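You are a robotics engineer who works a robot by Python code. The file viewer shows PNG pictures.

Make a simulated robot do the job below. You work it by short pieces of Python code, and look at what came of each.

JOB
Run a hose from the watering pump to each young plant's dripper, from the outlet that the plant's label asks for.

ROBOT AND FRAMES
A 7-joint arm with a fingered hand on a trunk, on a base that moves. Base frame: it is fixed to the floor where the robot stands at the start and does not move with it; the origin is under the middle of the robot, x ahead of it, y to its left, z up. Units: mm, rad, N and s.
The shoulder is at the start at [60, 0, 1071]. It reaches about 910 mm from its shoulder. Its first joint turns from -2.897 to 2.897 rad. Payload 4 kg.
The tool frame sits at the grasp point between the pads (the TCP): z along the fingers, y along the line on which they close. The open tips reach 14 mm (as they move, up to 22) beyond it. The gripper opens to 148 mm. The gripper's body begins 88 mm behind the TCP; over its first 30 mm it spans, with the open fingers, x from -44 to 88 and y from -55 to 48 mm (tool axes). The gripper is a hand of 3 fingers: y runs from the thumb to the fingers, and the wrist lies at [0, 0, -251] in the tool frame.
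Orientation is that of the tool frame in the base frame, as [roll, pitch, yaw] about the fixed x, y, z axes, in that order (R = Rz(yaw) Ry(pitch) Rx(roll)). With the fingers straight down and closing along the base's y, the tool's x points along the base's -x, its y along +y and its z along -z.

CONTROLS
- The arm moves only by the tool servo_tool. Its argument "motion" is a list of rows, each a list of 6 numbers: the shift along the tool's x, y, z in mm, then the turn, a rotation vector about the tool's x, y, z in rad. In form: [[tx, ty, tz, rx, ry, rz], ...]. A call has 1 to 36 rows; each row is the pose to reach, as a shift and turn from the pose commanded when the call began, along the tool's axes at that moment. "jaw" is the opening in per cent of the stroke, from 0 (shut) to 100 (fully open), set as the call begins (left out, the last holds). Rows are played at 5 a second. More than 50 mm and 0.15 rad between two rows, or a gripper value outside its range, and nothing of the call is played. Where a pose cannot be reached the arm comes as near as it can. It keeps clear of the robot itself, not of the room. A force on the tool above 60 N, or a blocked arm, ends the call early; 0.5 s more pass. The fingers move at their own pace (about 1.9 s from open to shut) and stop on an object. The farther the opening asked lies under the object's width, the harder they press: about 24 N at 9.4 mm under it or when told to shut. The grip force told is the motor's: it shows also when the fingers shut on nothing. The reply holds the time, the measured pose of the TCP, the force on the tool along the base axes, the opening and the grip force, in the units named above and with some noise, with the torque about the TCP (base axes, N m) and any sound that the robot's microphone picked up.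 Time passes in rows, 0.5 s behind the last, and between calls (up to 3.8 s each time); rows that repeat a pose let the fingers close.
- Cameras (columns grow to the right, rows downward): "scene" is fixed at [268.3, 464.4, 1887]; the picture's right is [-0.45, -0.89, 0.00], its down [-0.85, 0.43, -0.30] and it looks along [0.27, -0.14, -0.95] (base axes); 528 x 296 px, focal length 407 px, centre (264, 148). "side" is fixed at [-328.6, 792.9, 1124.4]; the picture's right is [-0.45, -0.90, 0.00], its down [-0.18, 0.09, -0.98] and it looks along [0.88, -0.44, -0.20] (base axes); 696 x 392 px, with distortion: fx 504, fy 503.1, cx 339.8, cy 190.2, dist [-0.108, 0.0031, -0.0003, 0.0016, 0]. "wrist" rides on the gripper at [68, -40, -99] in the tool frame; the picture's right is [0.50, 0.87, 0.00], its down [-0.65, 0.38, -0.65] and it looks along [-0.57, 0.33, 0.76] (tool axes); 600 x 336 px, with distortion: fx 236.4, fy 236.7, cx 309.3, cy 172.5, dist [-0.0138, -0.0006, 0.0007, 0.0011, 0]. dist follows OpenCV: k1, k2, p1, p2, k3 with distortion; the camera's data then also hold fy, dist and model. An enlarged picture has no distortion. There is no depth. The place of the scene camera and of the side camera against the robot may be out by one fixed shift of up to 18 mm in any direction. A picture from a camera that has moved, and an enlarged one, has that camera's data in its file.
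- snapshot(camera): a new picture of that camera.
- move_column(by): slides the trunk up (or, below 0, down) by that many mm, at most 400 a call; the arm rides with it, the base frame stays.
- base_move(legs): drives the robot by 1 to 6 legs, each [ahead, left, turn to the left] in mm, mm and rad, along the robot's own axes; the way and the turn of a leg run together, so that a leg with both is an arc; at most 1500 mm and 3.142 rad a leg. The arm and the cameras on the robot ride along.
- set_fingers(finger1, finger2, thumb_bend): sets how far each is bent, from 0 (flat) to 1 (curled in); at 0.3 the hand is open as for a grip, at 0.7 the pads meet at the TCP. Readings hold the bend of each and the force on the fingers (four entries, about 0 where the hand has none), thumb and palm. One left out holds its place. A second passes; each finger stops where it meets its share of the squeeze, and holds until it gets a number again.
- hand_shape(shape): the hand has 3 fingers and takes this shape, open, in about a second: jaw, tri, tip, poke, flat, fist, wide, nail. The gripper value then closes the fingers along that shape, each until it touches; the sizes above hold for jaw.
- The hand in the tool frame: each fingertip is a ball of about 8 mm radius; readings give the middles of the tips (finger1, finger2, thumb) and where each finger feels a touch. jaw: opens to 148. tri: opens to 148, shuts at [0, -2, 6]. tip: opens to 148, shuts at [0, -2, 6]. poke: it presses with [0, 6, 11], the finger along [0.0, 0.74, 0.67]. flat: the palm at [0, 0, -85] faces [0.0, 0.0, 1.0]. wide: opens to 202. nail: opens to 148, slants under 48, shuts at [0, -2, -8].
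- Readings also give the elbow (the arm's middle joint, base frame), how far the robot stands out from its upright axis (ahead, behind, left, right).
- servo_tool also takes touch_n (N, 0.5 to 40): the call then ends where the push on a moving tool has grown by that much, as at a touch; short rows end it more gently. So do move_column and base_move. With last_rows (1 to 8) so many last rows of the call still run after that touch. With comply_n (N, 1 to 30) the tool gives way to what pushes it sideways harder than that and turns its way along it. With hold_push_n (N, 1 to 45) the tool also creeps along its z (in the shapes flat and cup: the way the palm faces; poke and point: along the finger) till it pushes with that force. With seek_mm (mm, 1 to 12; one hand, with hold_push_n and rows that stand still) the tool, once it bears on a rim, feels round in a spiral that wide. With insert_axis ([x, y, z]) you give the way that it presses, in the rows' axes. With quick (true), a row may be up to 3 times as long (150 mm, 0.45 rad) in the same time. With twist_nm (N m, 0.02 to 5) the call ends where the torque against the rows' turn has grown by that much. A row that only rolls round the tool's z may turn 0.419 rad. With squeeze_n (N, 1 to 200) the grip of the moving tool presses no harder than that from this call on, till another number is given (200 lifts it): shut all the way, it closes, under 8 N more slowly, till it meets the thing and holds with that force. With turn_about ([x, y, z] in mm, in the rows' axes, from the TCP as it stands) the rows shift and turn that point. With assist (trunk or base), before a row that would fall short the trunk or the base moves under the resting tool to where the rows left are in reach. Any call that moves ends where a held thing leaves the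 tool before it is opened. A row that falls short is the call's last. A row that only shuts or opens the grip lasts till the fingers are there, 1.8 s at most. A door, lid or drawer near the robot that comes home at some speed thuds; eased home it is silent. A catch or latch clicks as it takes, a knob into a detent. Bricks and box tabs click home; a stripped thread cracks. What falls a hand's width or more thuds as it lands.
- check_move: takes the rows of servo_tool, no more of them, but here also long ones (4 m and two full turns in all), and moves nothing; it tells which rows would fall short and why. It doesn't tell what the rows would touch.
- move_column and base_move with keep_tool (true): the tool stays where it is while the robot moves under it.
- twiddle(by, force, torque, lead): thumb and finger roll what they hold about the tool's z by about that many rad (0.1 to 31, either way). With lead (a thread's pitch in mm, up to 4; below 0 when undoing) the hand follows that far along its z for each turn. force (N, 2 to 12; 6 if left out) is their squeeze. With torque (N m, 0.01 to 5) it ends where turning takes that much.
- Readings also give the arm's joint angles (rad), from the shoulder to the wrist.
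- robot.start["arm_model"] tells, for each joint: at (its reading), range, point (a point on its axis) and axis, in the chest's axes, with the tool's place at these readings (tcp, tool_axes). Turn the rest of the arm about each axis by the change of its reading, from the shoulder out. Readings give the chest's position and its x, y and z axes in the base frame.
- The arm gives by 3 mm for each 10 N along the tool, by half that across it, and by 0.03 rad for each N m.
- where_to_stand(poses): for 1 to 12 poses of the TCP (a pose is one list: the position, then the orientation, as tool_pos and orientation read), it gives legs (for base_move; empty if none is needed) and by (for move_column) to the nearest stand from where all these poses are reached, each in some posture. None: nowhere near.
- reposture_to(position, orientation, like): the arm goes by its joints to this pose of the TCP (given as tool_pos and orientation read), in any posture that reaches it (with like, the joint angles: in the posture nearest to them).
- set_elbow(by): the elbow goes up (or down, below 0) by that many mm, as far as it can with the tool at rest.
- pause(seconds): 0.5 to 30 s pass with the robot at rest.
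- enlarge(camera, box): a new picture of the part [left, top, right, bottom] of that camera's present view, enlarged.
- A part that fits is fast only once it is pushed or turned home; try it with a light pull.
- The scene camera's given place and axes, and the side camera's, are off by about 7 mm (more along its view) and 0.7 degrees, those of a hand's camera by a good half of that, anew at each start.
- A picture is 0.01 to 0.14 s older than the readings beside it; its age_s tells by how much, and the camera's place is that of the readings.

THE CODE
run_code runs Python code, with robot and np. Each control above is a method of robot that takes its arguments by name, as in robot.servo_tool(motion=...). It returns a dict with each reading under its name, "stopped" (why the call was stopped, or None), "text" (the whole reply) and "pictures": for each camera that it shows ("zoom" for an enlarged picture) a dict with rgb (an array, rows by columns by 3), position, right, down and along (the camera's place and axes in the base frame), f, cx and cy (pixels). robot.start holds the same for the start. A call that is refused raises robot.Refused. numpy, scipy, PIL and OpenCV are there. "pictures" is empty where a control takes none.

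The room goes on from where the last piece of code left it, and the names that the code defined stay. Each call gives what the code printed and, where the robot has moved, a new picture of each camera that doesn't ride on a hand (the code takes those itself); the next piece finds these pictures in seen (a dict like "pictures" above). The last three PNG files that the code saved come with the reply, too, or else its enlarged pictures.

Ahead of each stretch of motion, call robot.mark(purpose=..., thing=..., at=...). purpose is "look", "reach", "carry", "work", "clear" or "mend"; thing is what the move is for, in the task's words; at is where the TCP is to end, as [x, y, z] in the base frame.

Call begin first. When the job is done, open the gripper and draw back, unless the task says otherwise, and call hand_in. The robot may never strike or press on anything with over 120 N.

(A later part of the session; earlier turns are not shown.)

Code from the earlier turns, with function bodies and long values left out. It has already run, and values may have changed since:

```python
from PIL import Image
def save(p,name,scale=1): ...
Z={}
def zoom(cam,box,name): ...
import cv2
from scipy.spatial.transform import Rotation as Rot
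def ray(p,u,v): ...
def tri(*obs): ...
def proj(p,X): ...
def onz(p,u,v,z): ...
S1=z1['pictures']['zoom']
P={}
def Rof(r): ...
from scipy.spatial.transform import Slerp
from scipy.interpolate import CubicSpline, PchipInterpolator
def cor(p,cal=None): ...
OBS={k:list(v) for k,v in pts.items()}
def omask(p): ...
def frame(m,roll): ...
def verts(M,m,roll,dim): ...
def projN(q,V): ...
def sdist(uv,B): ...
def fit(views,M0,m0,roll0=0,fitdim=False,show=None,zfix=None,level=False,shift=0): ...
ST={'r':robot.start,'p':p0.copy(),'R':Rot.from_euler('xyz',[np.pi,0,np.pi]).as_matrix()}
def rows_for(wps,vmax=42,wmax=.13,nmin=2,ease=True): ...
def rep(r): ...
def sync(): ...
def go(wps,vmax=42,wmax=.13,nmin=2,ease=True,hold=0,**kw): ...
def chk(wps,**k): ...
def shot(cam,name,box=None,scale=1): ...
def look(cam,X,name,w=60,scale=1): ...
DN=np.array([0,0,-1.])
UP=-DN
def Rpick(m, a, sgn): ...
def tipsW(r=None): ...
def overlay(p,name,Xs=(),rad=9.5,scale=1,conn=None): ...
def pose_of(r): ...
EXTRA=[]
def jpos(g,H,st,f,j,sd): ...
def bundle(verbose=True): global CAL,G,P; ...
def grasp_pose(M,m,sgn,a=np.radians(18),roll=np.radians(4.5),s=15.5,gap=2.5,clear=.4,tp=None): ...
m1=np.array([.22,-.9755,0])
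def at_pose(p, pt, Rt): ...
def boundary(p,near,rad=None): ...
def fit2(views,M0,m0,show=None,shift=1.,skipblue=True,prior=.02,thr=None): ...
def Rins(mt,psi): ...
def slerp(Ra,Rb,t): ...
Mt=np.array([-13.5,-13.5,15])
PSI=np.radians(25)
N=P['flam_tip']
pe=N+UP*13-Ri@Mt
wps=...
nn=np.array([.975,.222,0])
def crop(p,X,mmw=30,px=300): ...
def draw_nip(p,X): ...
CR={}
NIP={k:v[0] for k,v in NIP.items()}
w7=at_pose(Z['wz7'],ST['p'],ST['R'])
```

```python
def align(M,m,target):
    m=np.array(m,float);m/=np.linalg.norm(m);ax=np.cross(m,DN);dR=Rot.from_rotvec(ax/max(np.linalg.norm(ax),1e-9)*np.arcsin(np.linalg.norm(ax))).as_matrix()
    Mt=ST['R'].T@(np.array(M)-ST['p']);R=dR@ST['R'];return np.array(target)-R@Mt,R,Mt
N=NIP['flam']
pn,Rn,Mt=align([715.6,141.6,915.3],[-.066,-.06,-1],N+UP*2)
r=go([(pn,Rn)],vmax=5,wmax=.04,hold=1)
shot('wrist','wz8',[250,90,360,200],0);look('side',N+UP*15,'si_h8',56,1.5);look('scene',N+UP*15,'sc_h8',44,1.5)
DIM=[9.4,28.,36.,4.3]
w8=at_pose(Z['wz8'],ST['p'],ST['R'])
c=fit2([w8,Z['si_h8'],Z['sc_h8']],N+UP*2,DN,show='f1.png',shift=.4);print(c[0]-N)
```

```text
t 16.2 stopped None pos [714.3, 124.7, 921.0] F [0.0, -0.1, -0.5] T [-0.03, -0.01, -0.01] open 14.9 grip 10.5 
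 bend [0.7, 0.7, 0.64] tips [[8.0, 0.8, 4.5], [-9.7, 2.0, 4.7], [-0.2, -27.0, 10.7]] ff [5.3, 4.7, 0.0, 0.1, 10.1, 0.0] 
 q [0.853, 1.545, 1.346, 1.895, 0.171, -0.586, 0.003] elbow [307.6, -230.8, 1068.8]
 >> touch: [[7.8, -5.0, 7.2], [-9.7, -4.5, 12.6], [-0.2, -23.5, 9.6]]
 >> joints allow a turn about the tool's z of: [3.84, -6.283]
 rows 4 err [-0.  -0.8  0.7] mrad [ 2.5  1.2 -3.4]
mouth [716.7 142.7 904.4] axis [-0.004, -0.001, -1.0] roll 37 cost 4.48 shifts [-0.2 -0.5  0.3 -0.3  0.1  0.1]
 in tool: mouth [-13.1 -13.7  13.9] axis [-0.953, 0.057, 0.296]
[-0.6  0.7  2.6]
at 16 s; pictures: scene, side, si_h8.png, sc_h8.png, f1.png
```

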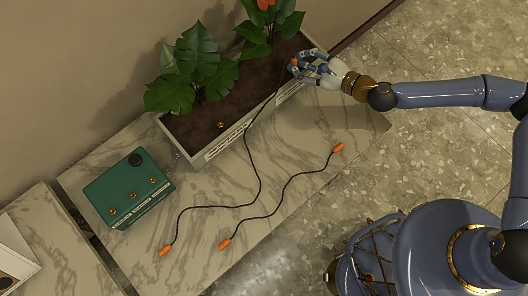

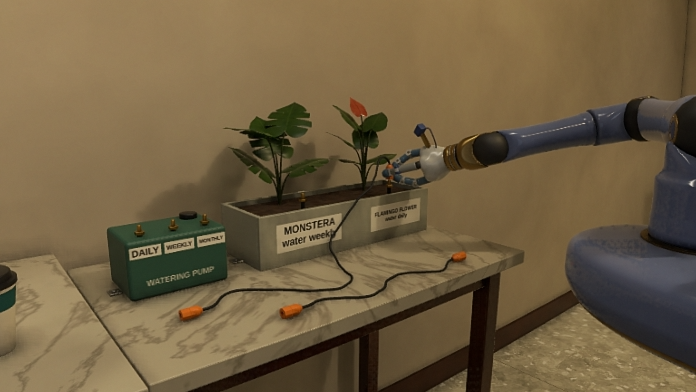

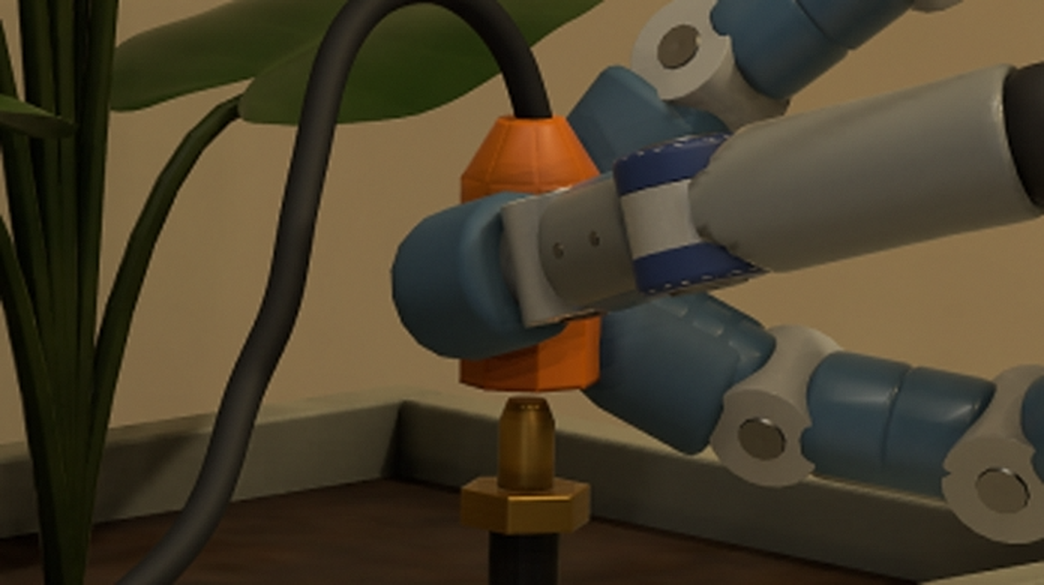

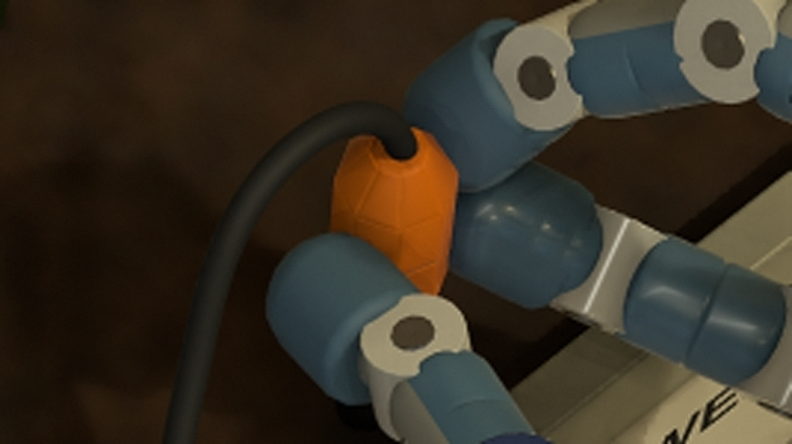

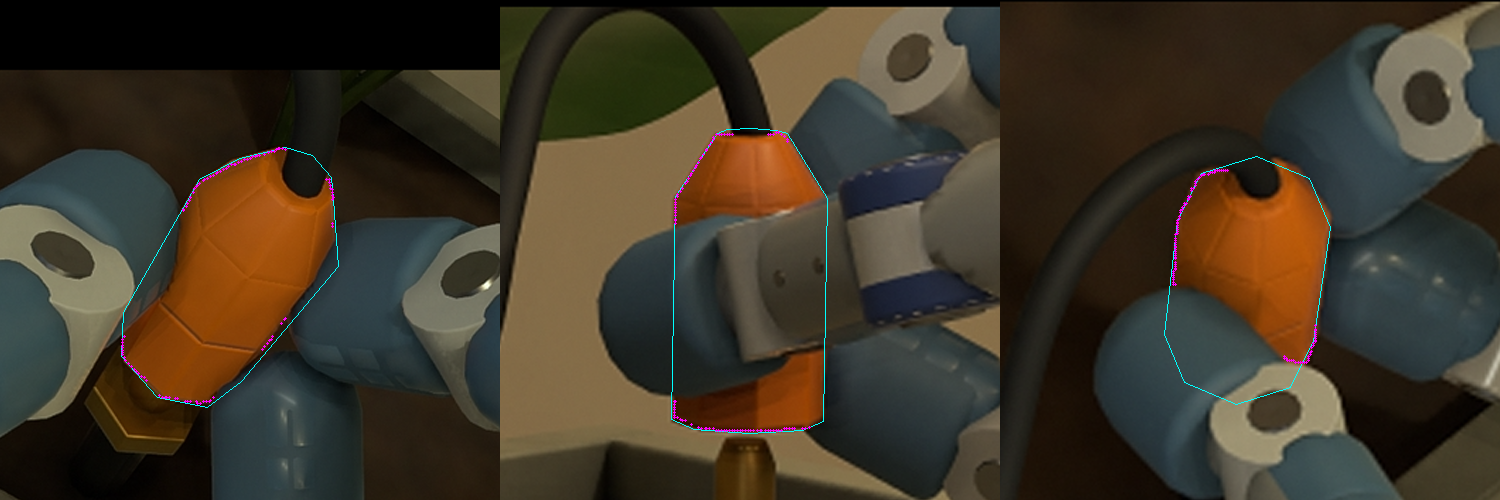

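```python
pa=ST['p'].copy();Ra=ST['R'].copy();d=np.array([.5,-.4,0])
robot.mark(purpose='work',thing='long hose onto the flamingo flower dripper',at=(pa+d-UP*14.6).tolist())
r=go([(pa+d-UP*1.5,Ra),(pa+d-UP*18,Ra)],vmax=1.6,ease=False,touch_n=12)
print(np.array(r['tool_pos'])-pa)
shot('wrist','wz9',[250,90,360,200],1);look('side',N+UP*5,'si_h9',56,1.5)
```

```text
t 19.3 stopped stopped in row 12: the force on the tool changed by as much as was asked; the commanded pose now lies on the row's line, as far along as the tool got pos [714.0, 125.9, 908.7] F [-0.1, 0.7, 4.1] T [0.06, -0.06, -0.01] open 14.8 grip 10.5 
 bend [0.7, 0.71, 0.64] tips [[10.2, 0.5, 5.4], [-7.3, 2.1, 5.6], [0.3, -29.2, 9.7]] ff [6.0, 4.8, 0.0, 0.0, 10.7, 0.0] 
 q [0.853, 1.583, 1.337, 1.887, 0.126, -0.585, 0.009] elbow [309.2, -230.8, 1057.5]
 >> touch: [[9.3, -5.6, 7.0], [-7.6, -2.6, 13.4], [1.2, -23.5, 10.0]]
 >> joints allow a turn about the tool's z of: [3.665, -6.283]
 >> stopped in row 12: the force on the tool changed by as much as was asked; the commanded pose now lies on the row's line, as far along as the tool got
 rows 12 err [-0.8  0.8  6.4] mrad [ 4.3 -2.5 -5.5]
[ -0.3   0.4 -11.6]
at 19 s; pictures: scene, side, wz9.png, si_h9.png
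```

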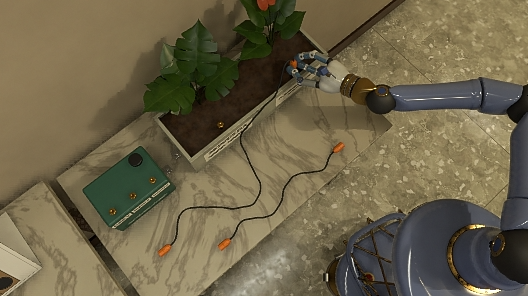

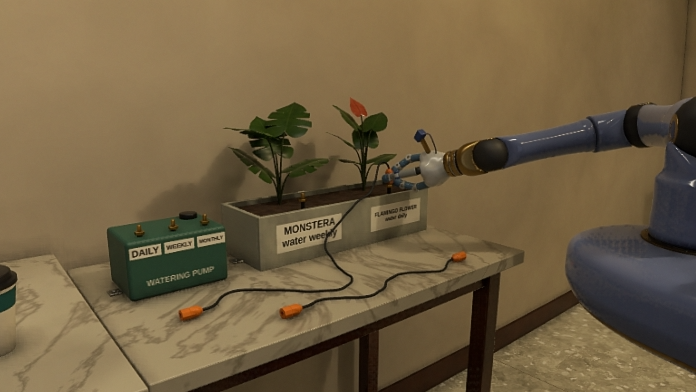

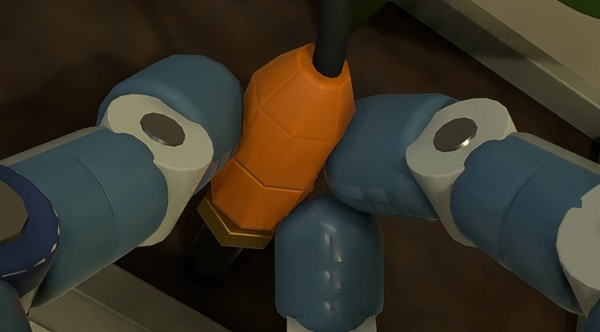

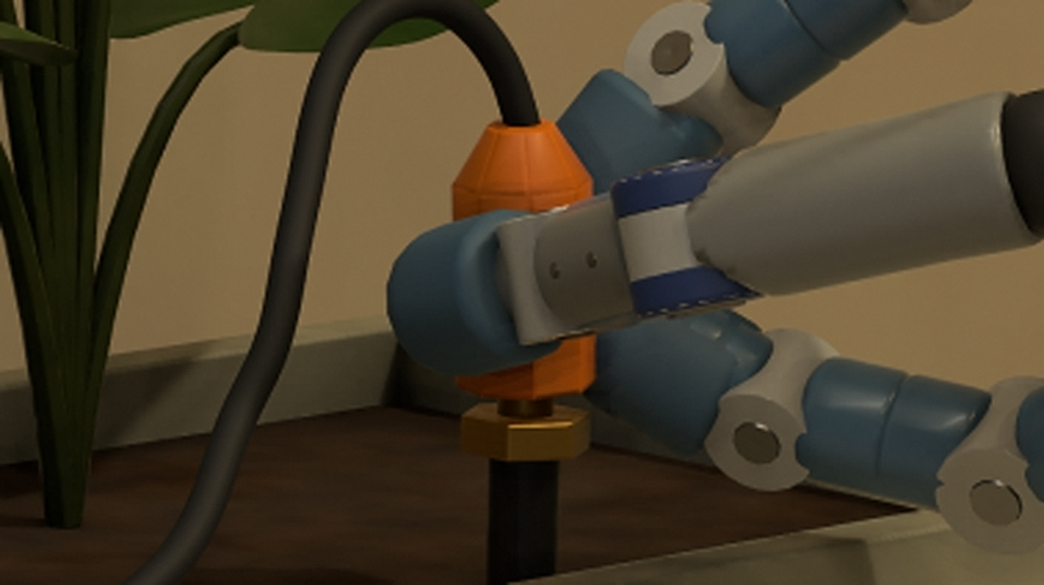

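```python
ST['p']=np.array([pa[0]+d[0],pa[1]+d[1],908.3]);ST['R']=Ra
pb=ST['p'].copy()
r=go([(pb-UP*11,Ra)],vmax=1.4,ease=False,touch_n=18)
print(np.array(r['tool_pos'])-pa)
shot('wrist','wz9',[250,90,360,200],1);look('side',N+UP*5,'si_h9',56,1.5)
```

```text
t 21.2 stopped None pos [713.6, 125.2, 901.8] F [0.0, -1.6, 11.3] T [0.2, -0.07, 0.0] open 15.3 grip 9.9 
 bend [0.69, 0.71, 0.64] tips [[12.3, 0.1, 6.5], [-6.1, 1.2, 4.0], [0.3, -29.2, 9.7]] ff [6.3, 4.4, 0.0, 0.0, 9.2, 0.0] 
 q [0.857, 1.609, 1.33, 1.881, 0.098, -0.583, 0.01] elbow [305.9, -232.7, 1051.6]
 >> touch: [[12.0, -6.4, 6.1], [-6.0, -4.2, 13.0], [0.6, -23.5, 10.7]]
 >> joints allow a turn about the tool's z of: [3.665, -6.283]
 >> heard: snap
 rows 8 err [-1.2  0.1  4.5] mrad [ 8.1 -5.7 -3. ]
[ -0.7  -0.3 -18.5]
at 21 s; pictures: scene, side, wz9.png, si_h9.png
```

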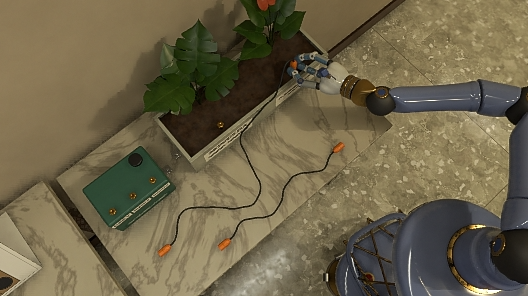

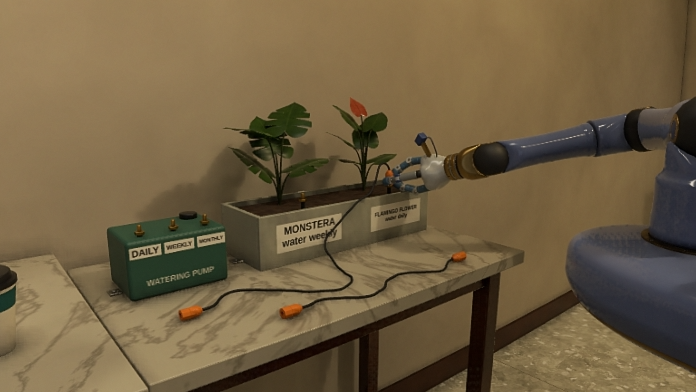

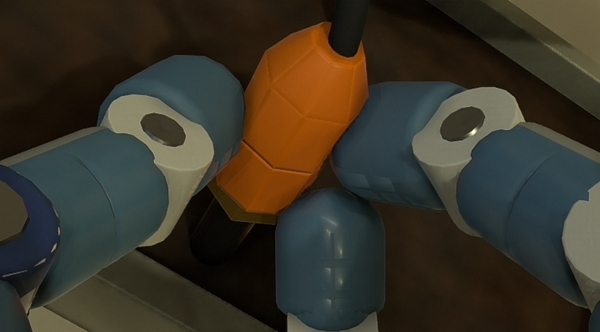

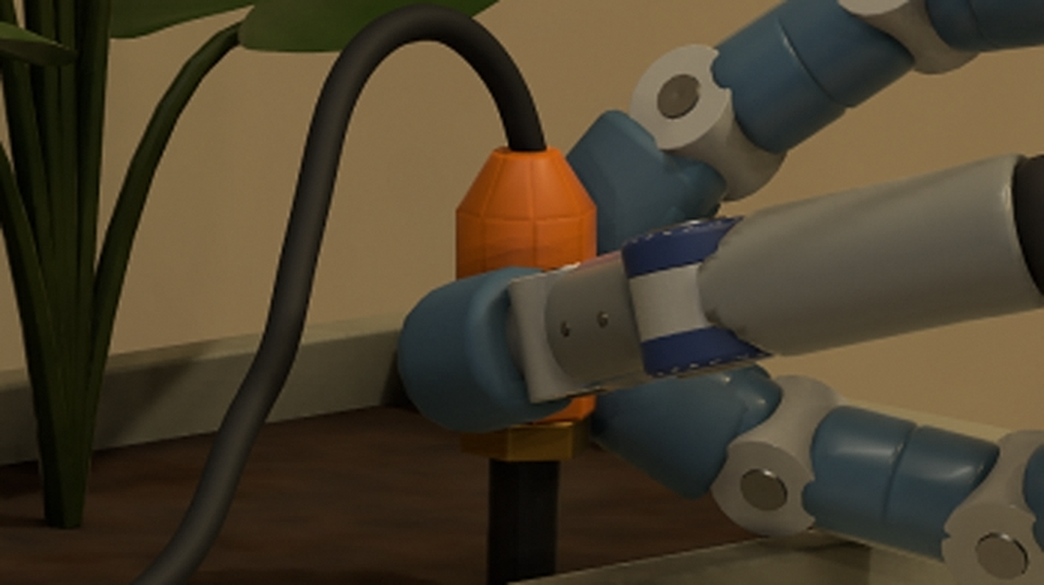

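```python
r=go([(ST['p']+UP*8.5,Ra)],vmax=3,hold=0)
look('side',N+UP*5,'si_h9',56,1)
# pump geometry from the start pictures
sp_=Z['sc_pump']
for nm,a,b in(('daily label TL',(219,191),(192,272)),('daily label TR',(324,171),(247,228)),('monthly TR',(531,132),(370,132)),('daily BR',(327,205),(253,236))):
    X,e=tri((cor(S1),*a),(cor(sp_),*b));print(nm,X,e,'front of daily',(NIP['daily']-X)@nn)
```

```text
t 22.5 stopped None pos [713.2, 124.9, 904.3] F [-2.1, -1.4, -4.8] T [-0.11, 0.0, 0.0] open 15.2 grip 11.0 
 bend [0.7, 0.71, 0.64] tips [[9.9, 0.5, 6.5], [-8.5, 0.9, 4.9], [0.3, -29.2, 9.7]] ff [5.4, 5.5, 0.1, 0.0, 10.6, 0.0] 
 q [0.853, 1.583, 1.326, 1.887, 0.122, -0.586, 0.01] elbow [305.9, -228.4, 1053.9]
 >> touch: [[10.0, -5.3, 7.0], [-8.7, -3.8, 13.8], [1.2, -23.2, 10.8]]
 >> joints allow a turn about the tool's z of: [3.665, -6.283]
 rows 3 err [-1.6 -0.2 -1.5] mrad [-1.4 -0.8 -3.7]
daily label TL [548.6 757.3 857.3] [0.1, 0.1] front of daily 25.18560181968991
daily label TR [561.  703.8 857.5] [0.3, 0.3] front of daily 25.011846073724335
monthly TR [588.3 582.6 857.3] [0.4, 0.4] front of daily 25.24165362565449
daily BR [557.4 704.9 839.4] [1.4, 1.4] front of daily 28.296619208637647
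at 22 s; pictures: scene, side, si_h9.png
```

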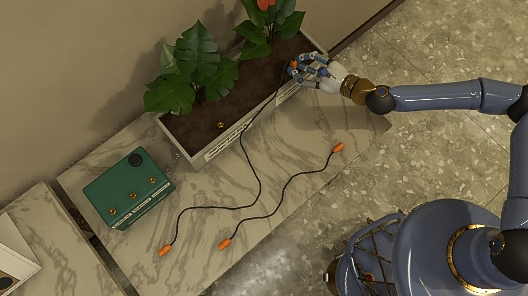

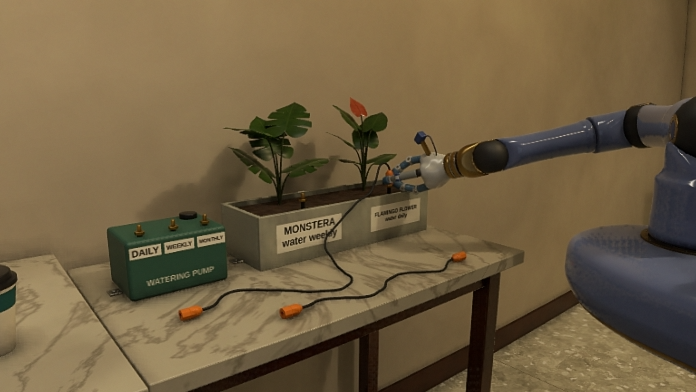

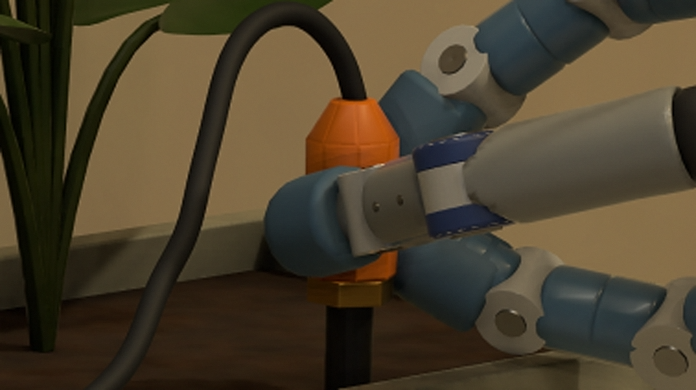

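```python
robot.mark(purpose='clear',thing='long hose on the flamingo flower dripper',at=[670,100,925])
r=robot.set_fingers(thumb_bend=.52);rep(r)
def measure_table(M0,m0,name):
    a=look('side',M0-18*m0,'si_'+name,56,0);b=look('scene',M0-18*m0,'sc_'+name,44,0)
    return fit2([a,b],M0,m0,show='f1.png',shift=.3,skipblue=False)
c2=measure_table(P['short_R_tail']+36*m1,m1,'SR2');print(P['short_R_tail']+36*m1)
```

```text
t 23.6 stopped None pos [713.1, 127.3, 905.8] F [0.8, 0.7, 0.0] T [0.0, -0.01, 0.0] open 32.9 grip 0.0 
 bend [0.69, 0.69, 0.52] tips [[9.0, 5.7, 6.3], [-9.1, 5.1, 5.4], [0.8, -42.2, 6.3]] ff [0.0, 0.0, 0.0, 0.0, 0.0, 0.0] 
 q [0.852, 1.585, 1.33, 1.885, 0.122, -0.585, 0.012] elbow [305.9, -228.4, 1053.9]
 >> mean force: [-0.55, -0.4, -0.66]
mouth [484.4  96.1 769.4] axis [0.207, -0.978, 0.012] roll 4 cost 5.13 shifts [-0. -0.  0. -0.]
 in tool: mouth [-200.3  -61.3 -169.4] axis [-0.0, 0.974, -0.228]
[483.9  96.3 770.3]
at 24 s; pictures: scene, side, f1.png
```

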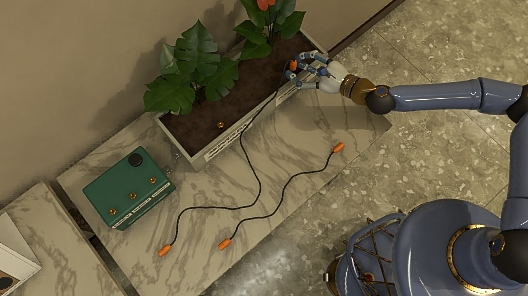

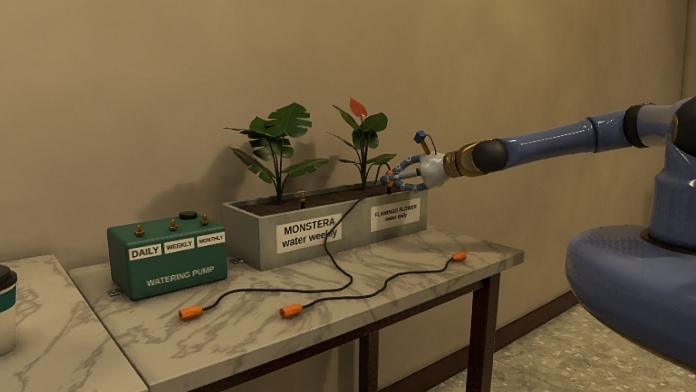

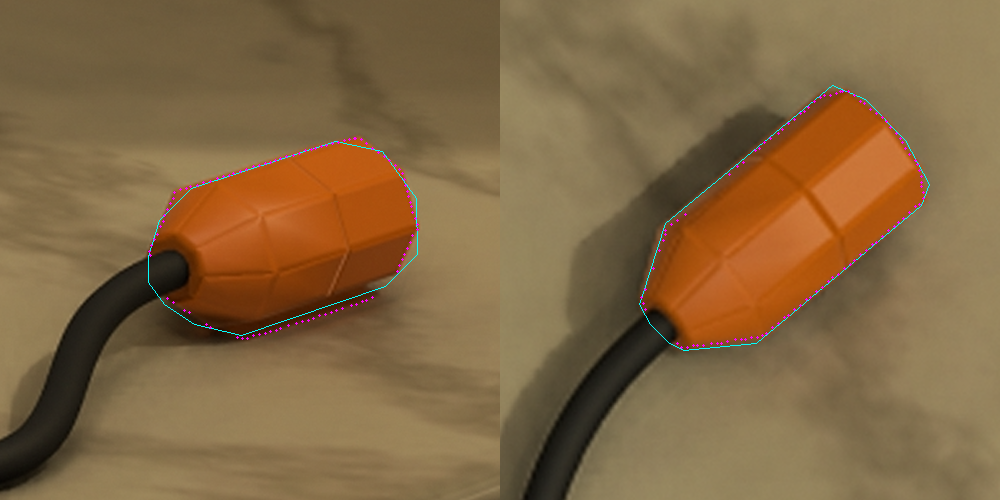

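```python
def rows_for(wps,vmax=42,wmax=.13,nmin=2,ease=True):
    ps=[ST['p']]+[np.array(w[0],float) for w in wps];Rs=[ST['R']]+[w[1] for w in wps];vs=[w[2] if len(w)>2 else vmax for w in wps]
    seg=[max(np.linalg.norm(ps[i+1]-ps[i])/vs[i],Rot.from_matrix(Rs[i].T@Rs[i+1]).magnitude()/wmax,1e-3) for i in range(len(wps))]
    t=np.r_[0,np.cumsum(seg)];fp=PchipInterpolator(t,np.array(ps)) if len(t)>2 else (lambda s:ps[0]+np.outer(np.atleast_1d(s)/t[-1],ps[1]-ps[0]))
    sl=Slerp(t,Rot.from_matrix(Rs));n=max(nmin,int(np.ceil(t[-1]))+(1 if ease and t[-1]>=4 else 0))
    while True:
        v=np.ones(n)
        if ease and n>=4: v[0]=.5;v[-1]=.4;v[-2]=.8
        s=np.minimum(np.cumsum(v)/v.sum()*t[-1],t[-1]);pp=np.array(fp(s));RR=sl(s).as_matrix()
        dp=np.linalg.norm(np.diff(np.vstack([ps[0],pp]),axis=0),axis=1).max()
        Ra=[Rs[0]]+list(RR);dr=max(Rot.from_matrix(Ra[i].T@Ra[i+1]).magnitude() for i in range(n))
        if dp<=49 and dr<=.147: break
        n+=1
    return [list(Rs[0].T@(p-ps[0]))+list(Rot.from_matrix(Rs[0].T@R).as_rotvec()) for p,R in zip(pp,RR)],ps[-1],Rs[-1]
def show_path(wps,**k):
    rows,_,_=rows_for(wps,**k)
    for w in rows:
        p=ST['p']+ST['R']@np.array(w[:3]);R=ST['R']@Rot.from_rotvec(w[3:]).as_matrix()
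        print(p,[(round((p+R@np.array(k))@nn-705.7),round((p+R@np.array(k))[2])) for k in([-39,22,-40],[39,22,-40],[0,-60,-42],[68,-40,-99],[0,0,-251])])
TZ=760.5;TPN=np.array([[8.7,5.2,6],[-8.7,5.2,6],[0,-41,6.]])
M2=np.array([484.2,96.2,769.6]);m2=np.array([.21,-.978,0])
g2,Rg2=grasp_pose(M2,m2,-1,a=np.radians(23),roll=0,tp=TPN,s=17.5,gap=3,clear=1.7);print(g2,g2+TPN@Rg2.T)
pa=ST['p'].copy();Ra=ST['R'].copy();back=-np.array([np.cos(PSI),np.sin(PSI),0]);ty=Ra[:,1]
wps=[(pa+back*28+ty*4+UP*9,Ra,14),(np.array([610,105,915]),slerp(Ra,Rg2,.3)),(g2+np.array([25,0,85]),slerp(Ra,Rg2,.82)),(g2+UP*30,Rg2),(g2,Rg2,10)]
chk(wps);show_path(wps)
```

```text
[494.5 118.7 779.1] [[498.4 125.3 770.2]
 [501.8 109.7 777. ]
 [454.9 107.8 773.6]]
23 every row is in reach
fingertips at the last pose, as now bent (base frame): [[498.0, 127.0, 770.0], [501.0, 110.0, 777.0], [453.0, 109.0, 774.0]]
[710.1 120.5 908.5] [(-31, 882), (-7, 956), (-38, 925), (-66, 1005), (-220, 984)]
[699.4 112.5 913.2] [(-43, 887), (-20, 961), (-50, 929), (-78, 1010), (-232, 988)]
[686.9 109.1 914.6] [(-56, 890), (-31, 964), (-64, 930), (-90, 1013), (-243, 996)]
[671.2 107.5 914.8] [(-71, 896), (-42, 967), (-81, 930), (-100, 1016), (-248, 1017)]
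[653.5 106.3 914.9] [(-87, 902), (-54, 970), (-101, 930), (-112, 1018), (-254, 1037)]
[635.4 105.5 915. ] [(-103, 909), (-67, 972), (-120, 930), (-125, 1020), (-259, 1056)]
[618.7 105.1 915. ] [(-117, 915), (-78, 974), (-138, 930), (-137, 1021), (-261, 1074)]
[604.9 105.1 914.9] [(-127, 922), (-87, 974), (-153, 931), (-145, 1021), (-259, 1092)]
[592.5 106.  913.3] [(-135, 926), (-95, 973), (-166, 930), (-153, 1019), (-255, 1106)]
[580.9 107.6 910. ] [(-142, 929), (-102, 968), (-178, 928), (-161, 1015), (-249, 1117)]
[569.8 109.8 905.3] [(-147, 931), (-109, 962), (-189, 925), (-168, 1008), (-242, 1124)]
[559.3 112.1 899.3] [(-152, 930), (-116, 954), (-200, 921), (-175, 999), (-234, 1128)]
[549.3 114.5 892.1] [(-156, 928), (-123, 943), (-209, 916), (-182, 988), (-227, 1129)]
[539.6 116.5 884. ] [(-159, 924), (-130, 932), (-218, 910), (-189, 976), (-219, 1126)]
[530.2 118.  875.1] [(-163, 919), (-138, 919), (-227, 903), (-198, 963), (-212, 1120)]
[520.9 118.7 865.6] [(-166, 913), (-146, 904), (-235, 896), (-206, 948), (-207, 1111)]
[510.5 118.7 851.1] [(-171, 901), (-156, 885), (-244, 884), (-217, 928), (-203, 1095)]
[500.  118.7 829.5] [(-176, 881), (-168, 857), (-253, 865), (-229, 901), (-202, 1068)]
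[494.6 118.7 810.6] [(-176, 863), (-174, 833), (-257, 849), (-236, 876), (-197, 1042)]
[494.5 118.7 798.2] [(-175, 850), (-175, 820), (-257, 837), (-236, 863), (-196, 1029)]
[494.5 118.7 787.8] [(-175, 840), (-175, 809), (-257, 826), (-236, 852), (-196, 1019)]
[494.5 118.7 781.5] [(-175, 834), (-175, 803), (-257, 820), (-236, 846), (-196, 1013)]
[494.5 118.7 779.1] [(-175, 831), (-175, 801), (-257, 818), (-236, 844), (-196, 1010)]
at 24 s; pictures: scene, side
```

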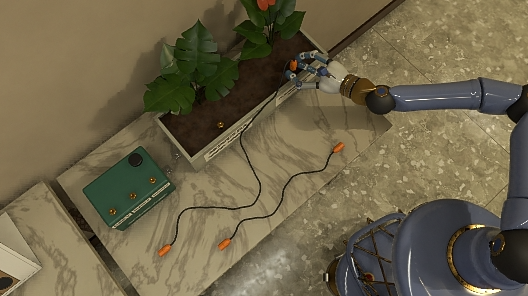

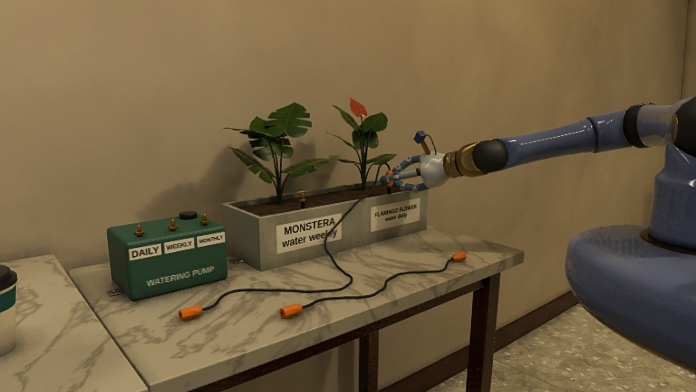

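```python
robot.mark(purpose='reach',thing='short hose, dripper end',at=g2.tolist())
r=go(wps)
shot('wrist','w10',scale=2);look('side',M2-16*m2+UP*10,'si_h10',70,1.5)
```

```text
t 28.6 stopped None pos [493.2, 119.6, 778.9] F [0.7, 0.6, 0.3] T [0.01, 0.01, -0.01] open 32.4 grip 0.1 
 bend [0.69, 0.69, 0.52] tips [[9.0, 5.7, 6.3], [-9.1, 5.1, 5.4], [0.8, -42.2, 6.3]] ff [0.1, 0.0, 0.0, 0.0, 0.0, 0.1] 
 q [-0.782, 0.871, -0.394, 1.789, -0.143, 0.648, 0.408] elbow [268.4, 187.0, 1261.9]
 >> joints allow a turn about the tool's z of: [3.491, -4.014]
 rows 23 err [-1.3  0.9 -0.2] mrad [1.9 2.8 1.7]
at 29 s; pictures: scene, side, w10.png, si_h10.png
```

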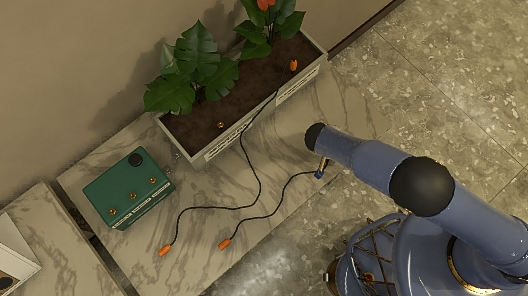

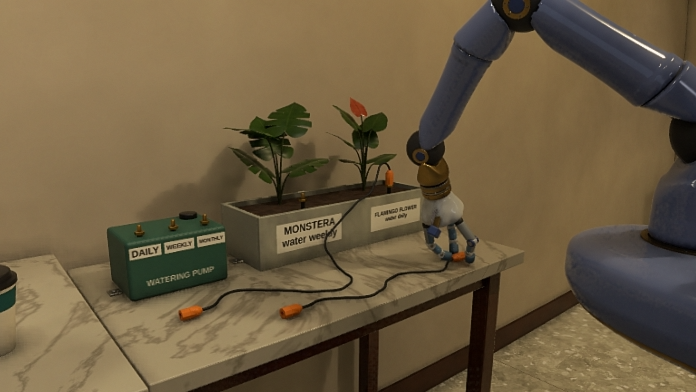

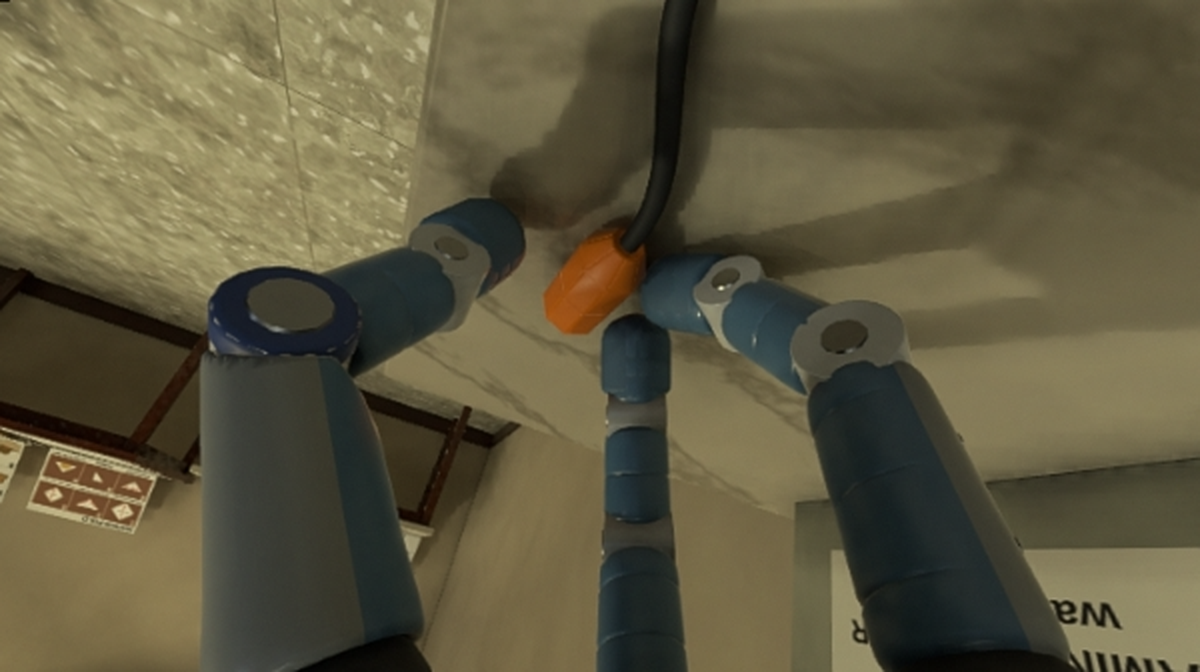

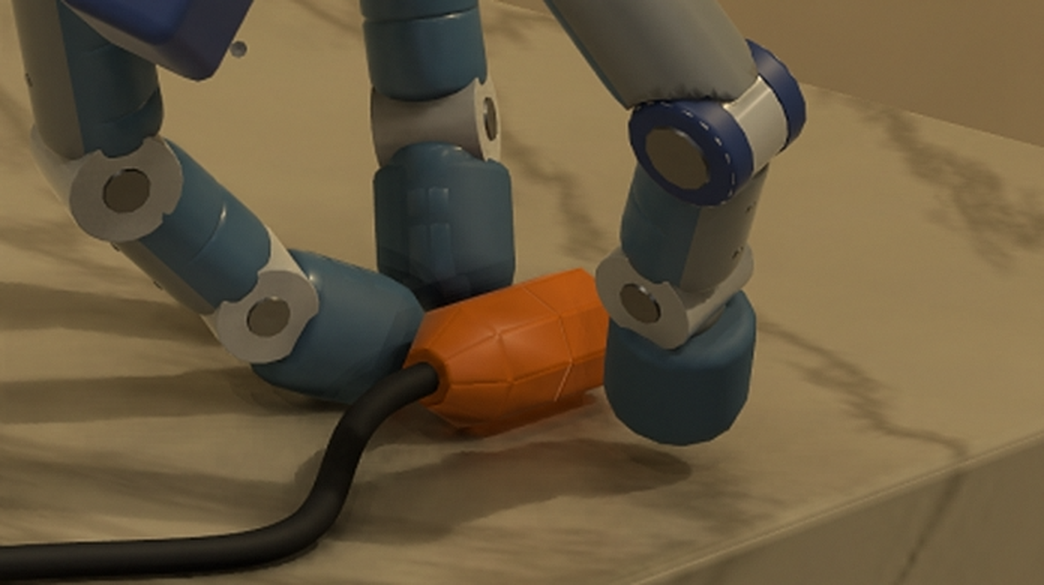

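```python
r=robot.set_fingers(thumb_bend=.8);rep(r)
shot('wrist','w11',scale=2);look('side',M2-16*m2+UP*10,'si_h11',70,1.5)
```

```text
t 29.9 stopped None pos [494.7, 120.2, 779.2] F [-0.4, 0.3, 2.9] T [-0.02, 0.0, 0.02] open 14.8 grip 17.4 
 bend [0.68, 0.67, 0.66] tips [[8.4, 8.7, 6.9], [-10.0, 8.6, 6.6], [0.1, -20.0, 8.3]] ff [9.7, 7.5, 0.0, 0.0, 17.5, 0.0] 
 q [-0.782, 0.869, -0.394, 1.789, -0.143, 0.648, 0.408] elbow [266.8, 183.6, 1261.1]
 >> mean force: [-0.28, 0.01, 1.26]
 >> touch: [[7.7, 3.8, 6.9], [-10.2, 4.0, 13.8], [1.0, -15.5, 9.4]]
at 30 s; pictures: scene, side, w11.png, si_h11.png
```

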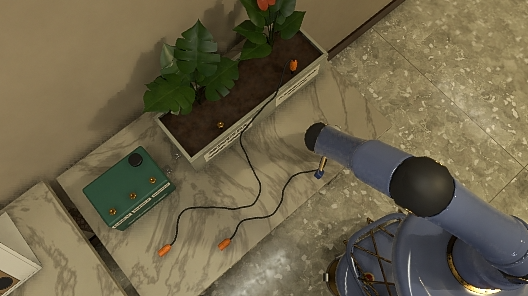

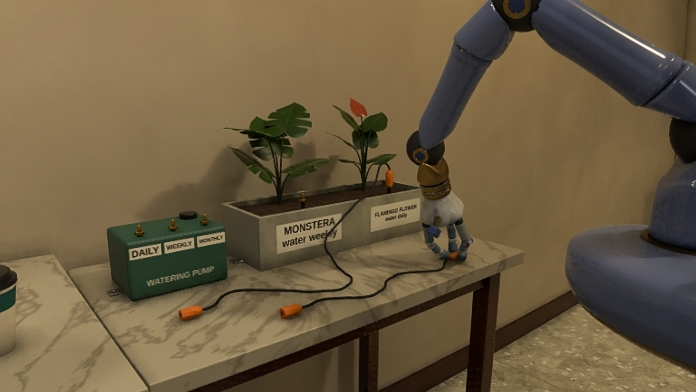

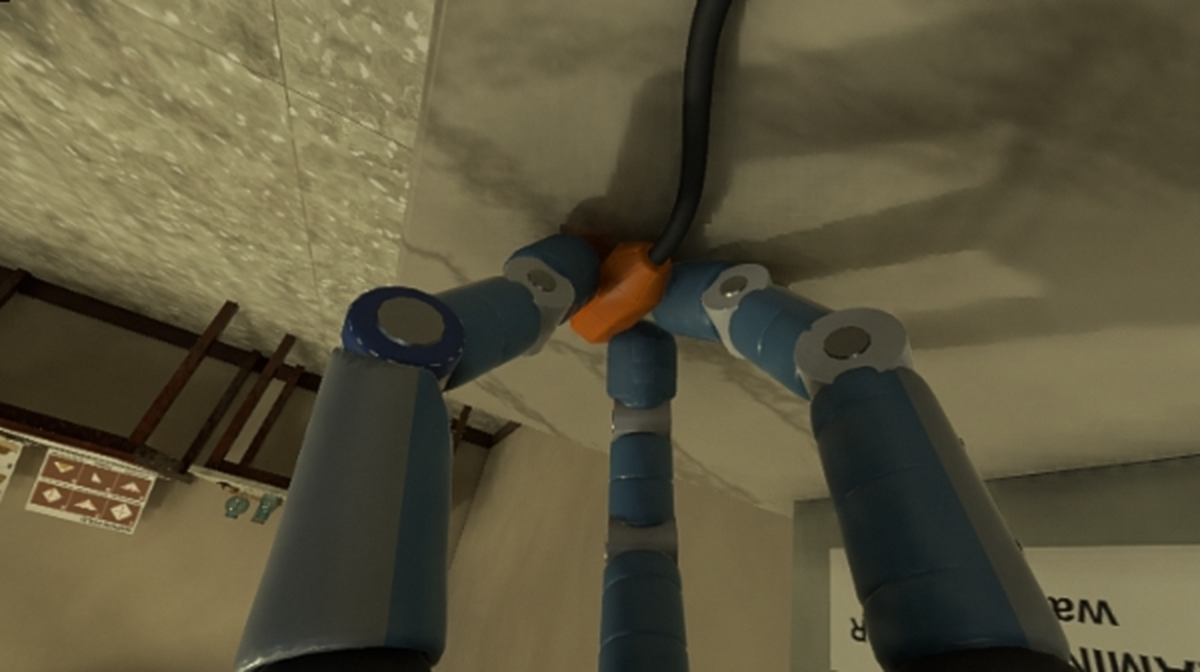

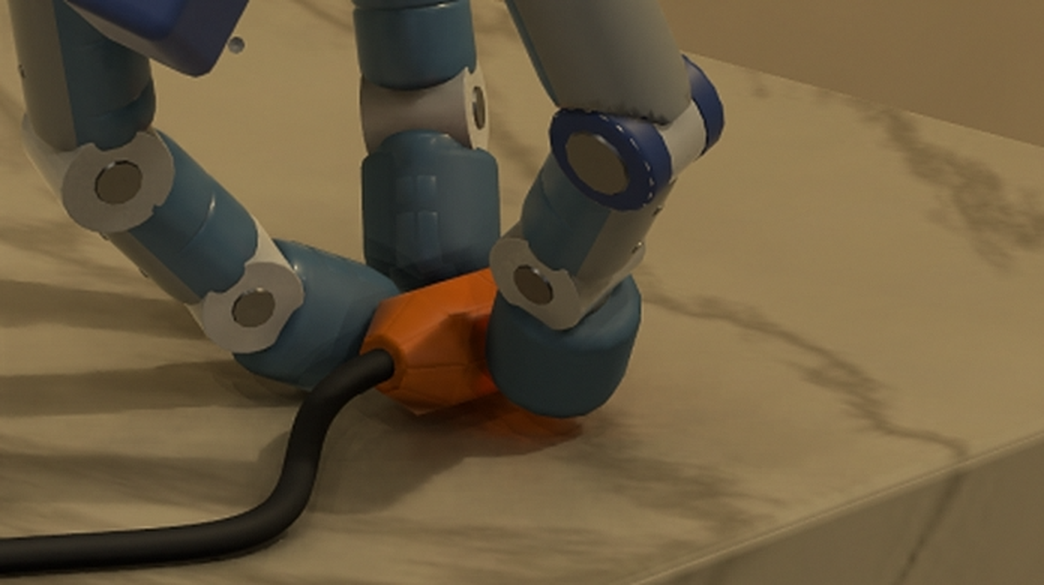

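```python
mt=np.array([-.93,.02,.365]);Mt=np.array([-15,-5.6,15.5])
Ri=Rins(mt,PSI);N=NIP['mons'];pe=N+UP*9-Ri@Mt
pa=ST['p'].copy();Ra=ST['R'].copy()
wps=[(pa+np.array([0,3,25]),Ra,14),(np.array([515,185,885]),slerp(Ra,Ri,.3)),(np.array([580,310,945]),slerp(Ra,Ri,.75)),(pe+np.array([-12,-8,14]),slerp(Ra,Ri,.98)),(pe,Ri,12)]
print(pe);rows,_,_=rows_for(wps,vmax=34,wmax=.12);ck=robot.check_move(motion=[[float(a) for a in w] for w in rows])['text'];print(ck)
if 'every row is in reach' in ck:
    robot.mark(purpose='carry',thing='short hose to the monstera dripper',at=pe.tolist())
    r=go(wps,vmax=34,wmax=.12)
    shot('wrist','wz12',[250,90,370,205],0);look('side',N+UP*18,'si_h12',60,1.5);look('scene',N+UP*18,'sc_h12',44,1.5)
    c=fit2([at_pose(Z['wz12'],ST['p'],ST['R']),Z['si_h12'],Z['sc_h12']],N+UP*9,DN,show='f1.png',shift=.4);print(c[0]-N)
```

```text
[654.1 385.3 930. ]
every row is in reach
fingertips at the last pose, as now bent (base frame): [[664.0, 383.0, 935.0], [658.0, 380.0, 918.0], [652.0, 408.0, 927.0]]
t 34.8 stopped None pos [653.7, 386.5, 928.8] F [-0.2, -0.5, -0.1] T [-0.01, 0.02, -0.01] open 14.6 grip 17.0 
 bend [0.69, 0.68, 0.66] tips [[7.1, 7.8, 5.7], [-10.2, 7.1, 6.0], [0.0, -20.8, 7.5]] ff [9.9, 7.4, 0.1, 0.1, 17.8, 0.1] 
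 q [-0.234, 0.908, 0.557, 1.747, 0.429, -0.761, 0.922] elbow [333.8, 87.0, 1253.9]
 >> touch: [[8.6, 1.3, 7.2], [-10.1, 2.0, 14.0], [0.0, -16.8, 9.3]]
 >> joints allow a turn about the tool's z of: [3.491, -6.283]
 rows 21 err [-0.4  1.2 -1.2] mrad [ 3.2  3.7 -1.5]
mouth [659.5 396.5 909.4] axis [0.017, 0.06, -0.998] roll 21 cost 6.62 shifts [ 0.  -2.6  0.  -0.4  0.3  0.4]
 in tool: mouth [-15.9  -7.5  16.4] axis [-0.915, -0.028, 0.402]
[-0.3  2.   7.9]
at 35 s; pictures: scene, side, si_h12.png, sc_h12.png, f1.png
```

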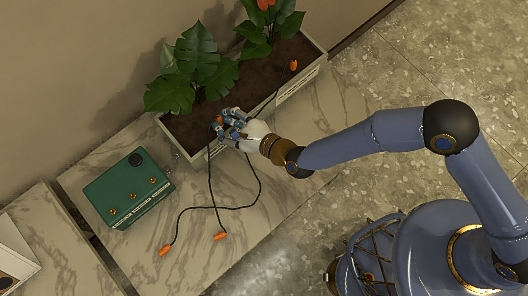

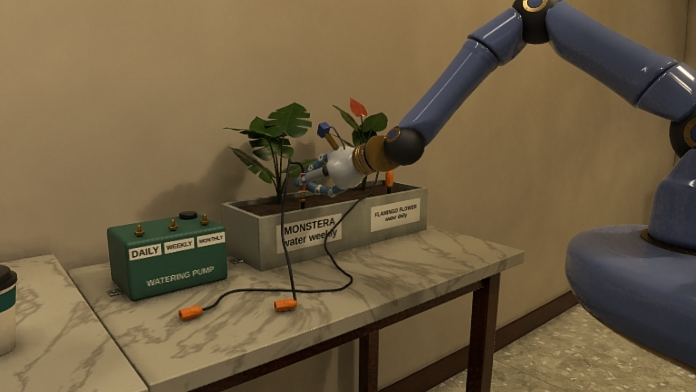

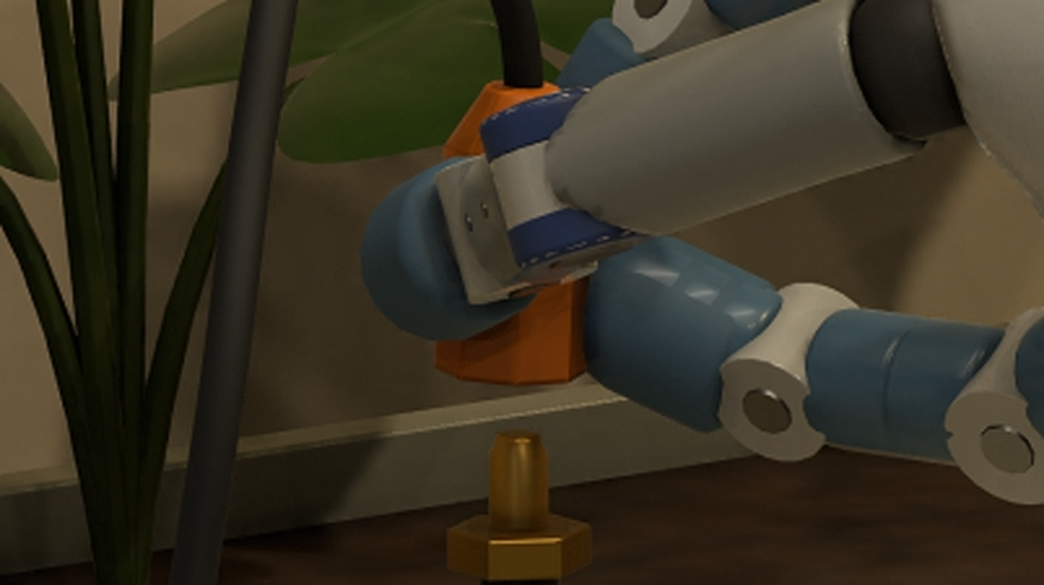

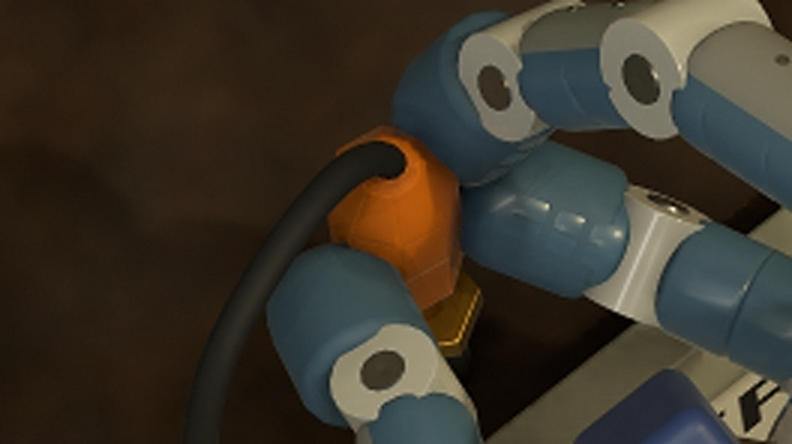

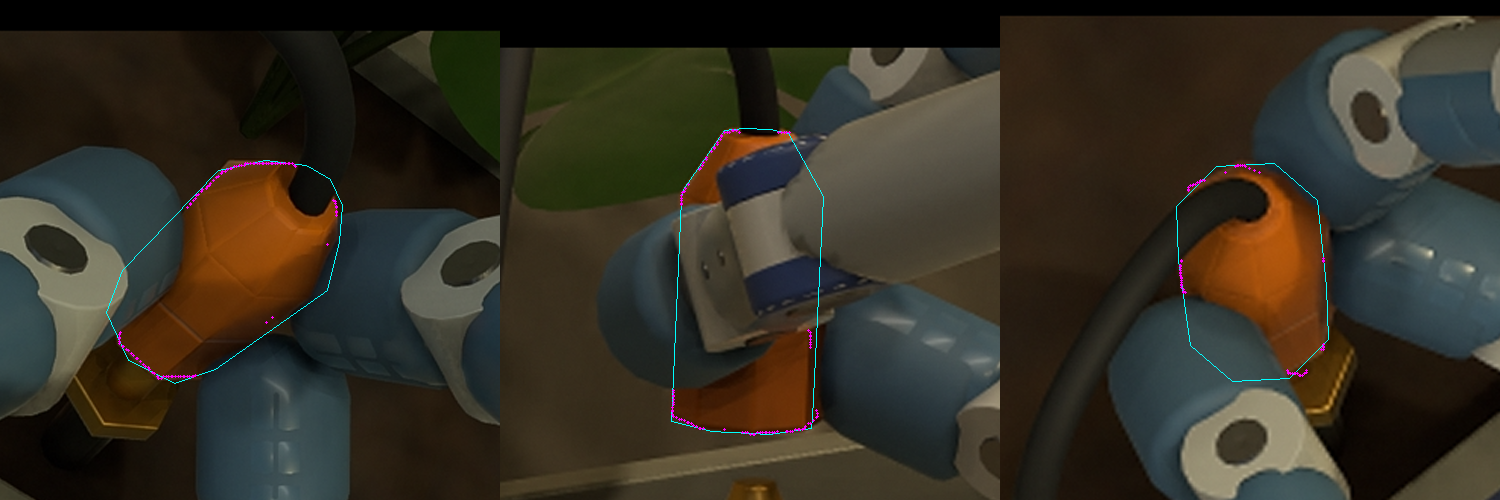

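```python
w12=at_pose(Z['wz12'],ST['p'],ST['R'])
print('tail',tri((cor(Z['si_h12']),522/1.5,86/1.5),(cor(Z['sc_h12']),393/1.5,173/1.5))[0]-N, 'fit tail',c[0]-36*c[1]-N)
def draw_conn(p,im,M,m,col=(0,255,0)):
    q=cor(p);a,b=frame(np.array(m,float),0);t=np.linspace(0,6.283,60)
    for rr,s in((9.2,0),(9.2,14),(9.2,28),(4.3,36)):
        for uv in projN(q,[M-s*np.array(m)+rr*(np.cos(x)*a+np.sin(x)*b) for x in t]): cv2.circle(im,(int(round(uv[0])),int(round(uv[1]))),1,col,-1)
    return im
def panel(views,N,M,m,name='n.png'):
    ims=[]
    for p in views:
        cp=crop(p,N+UP*12,62,560);ims.append(draw_conn(cp,draw_nip(cp,N),M,m))
    Image.fromarray(np.hstack(ims)).save(name)
panel([w12,Z['si_h12'],Z['sc_h12']],N,c[0],c[1])
```

```text
tail [-3.4 -0.2 44.5] fit tail [-0.9 -0.2 43.8]
at 35 s; pictures: n.png
```

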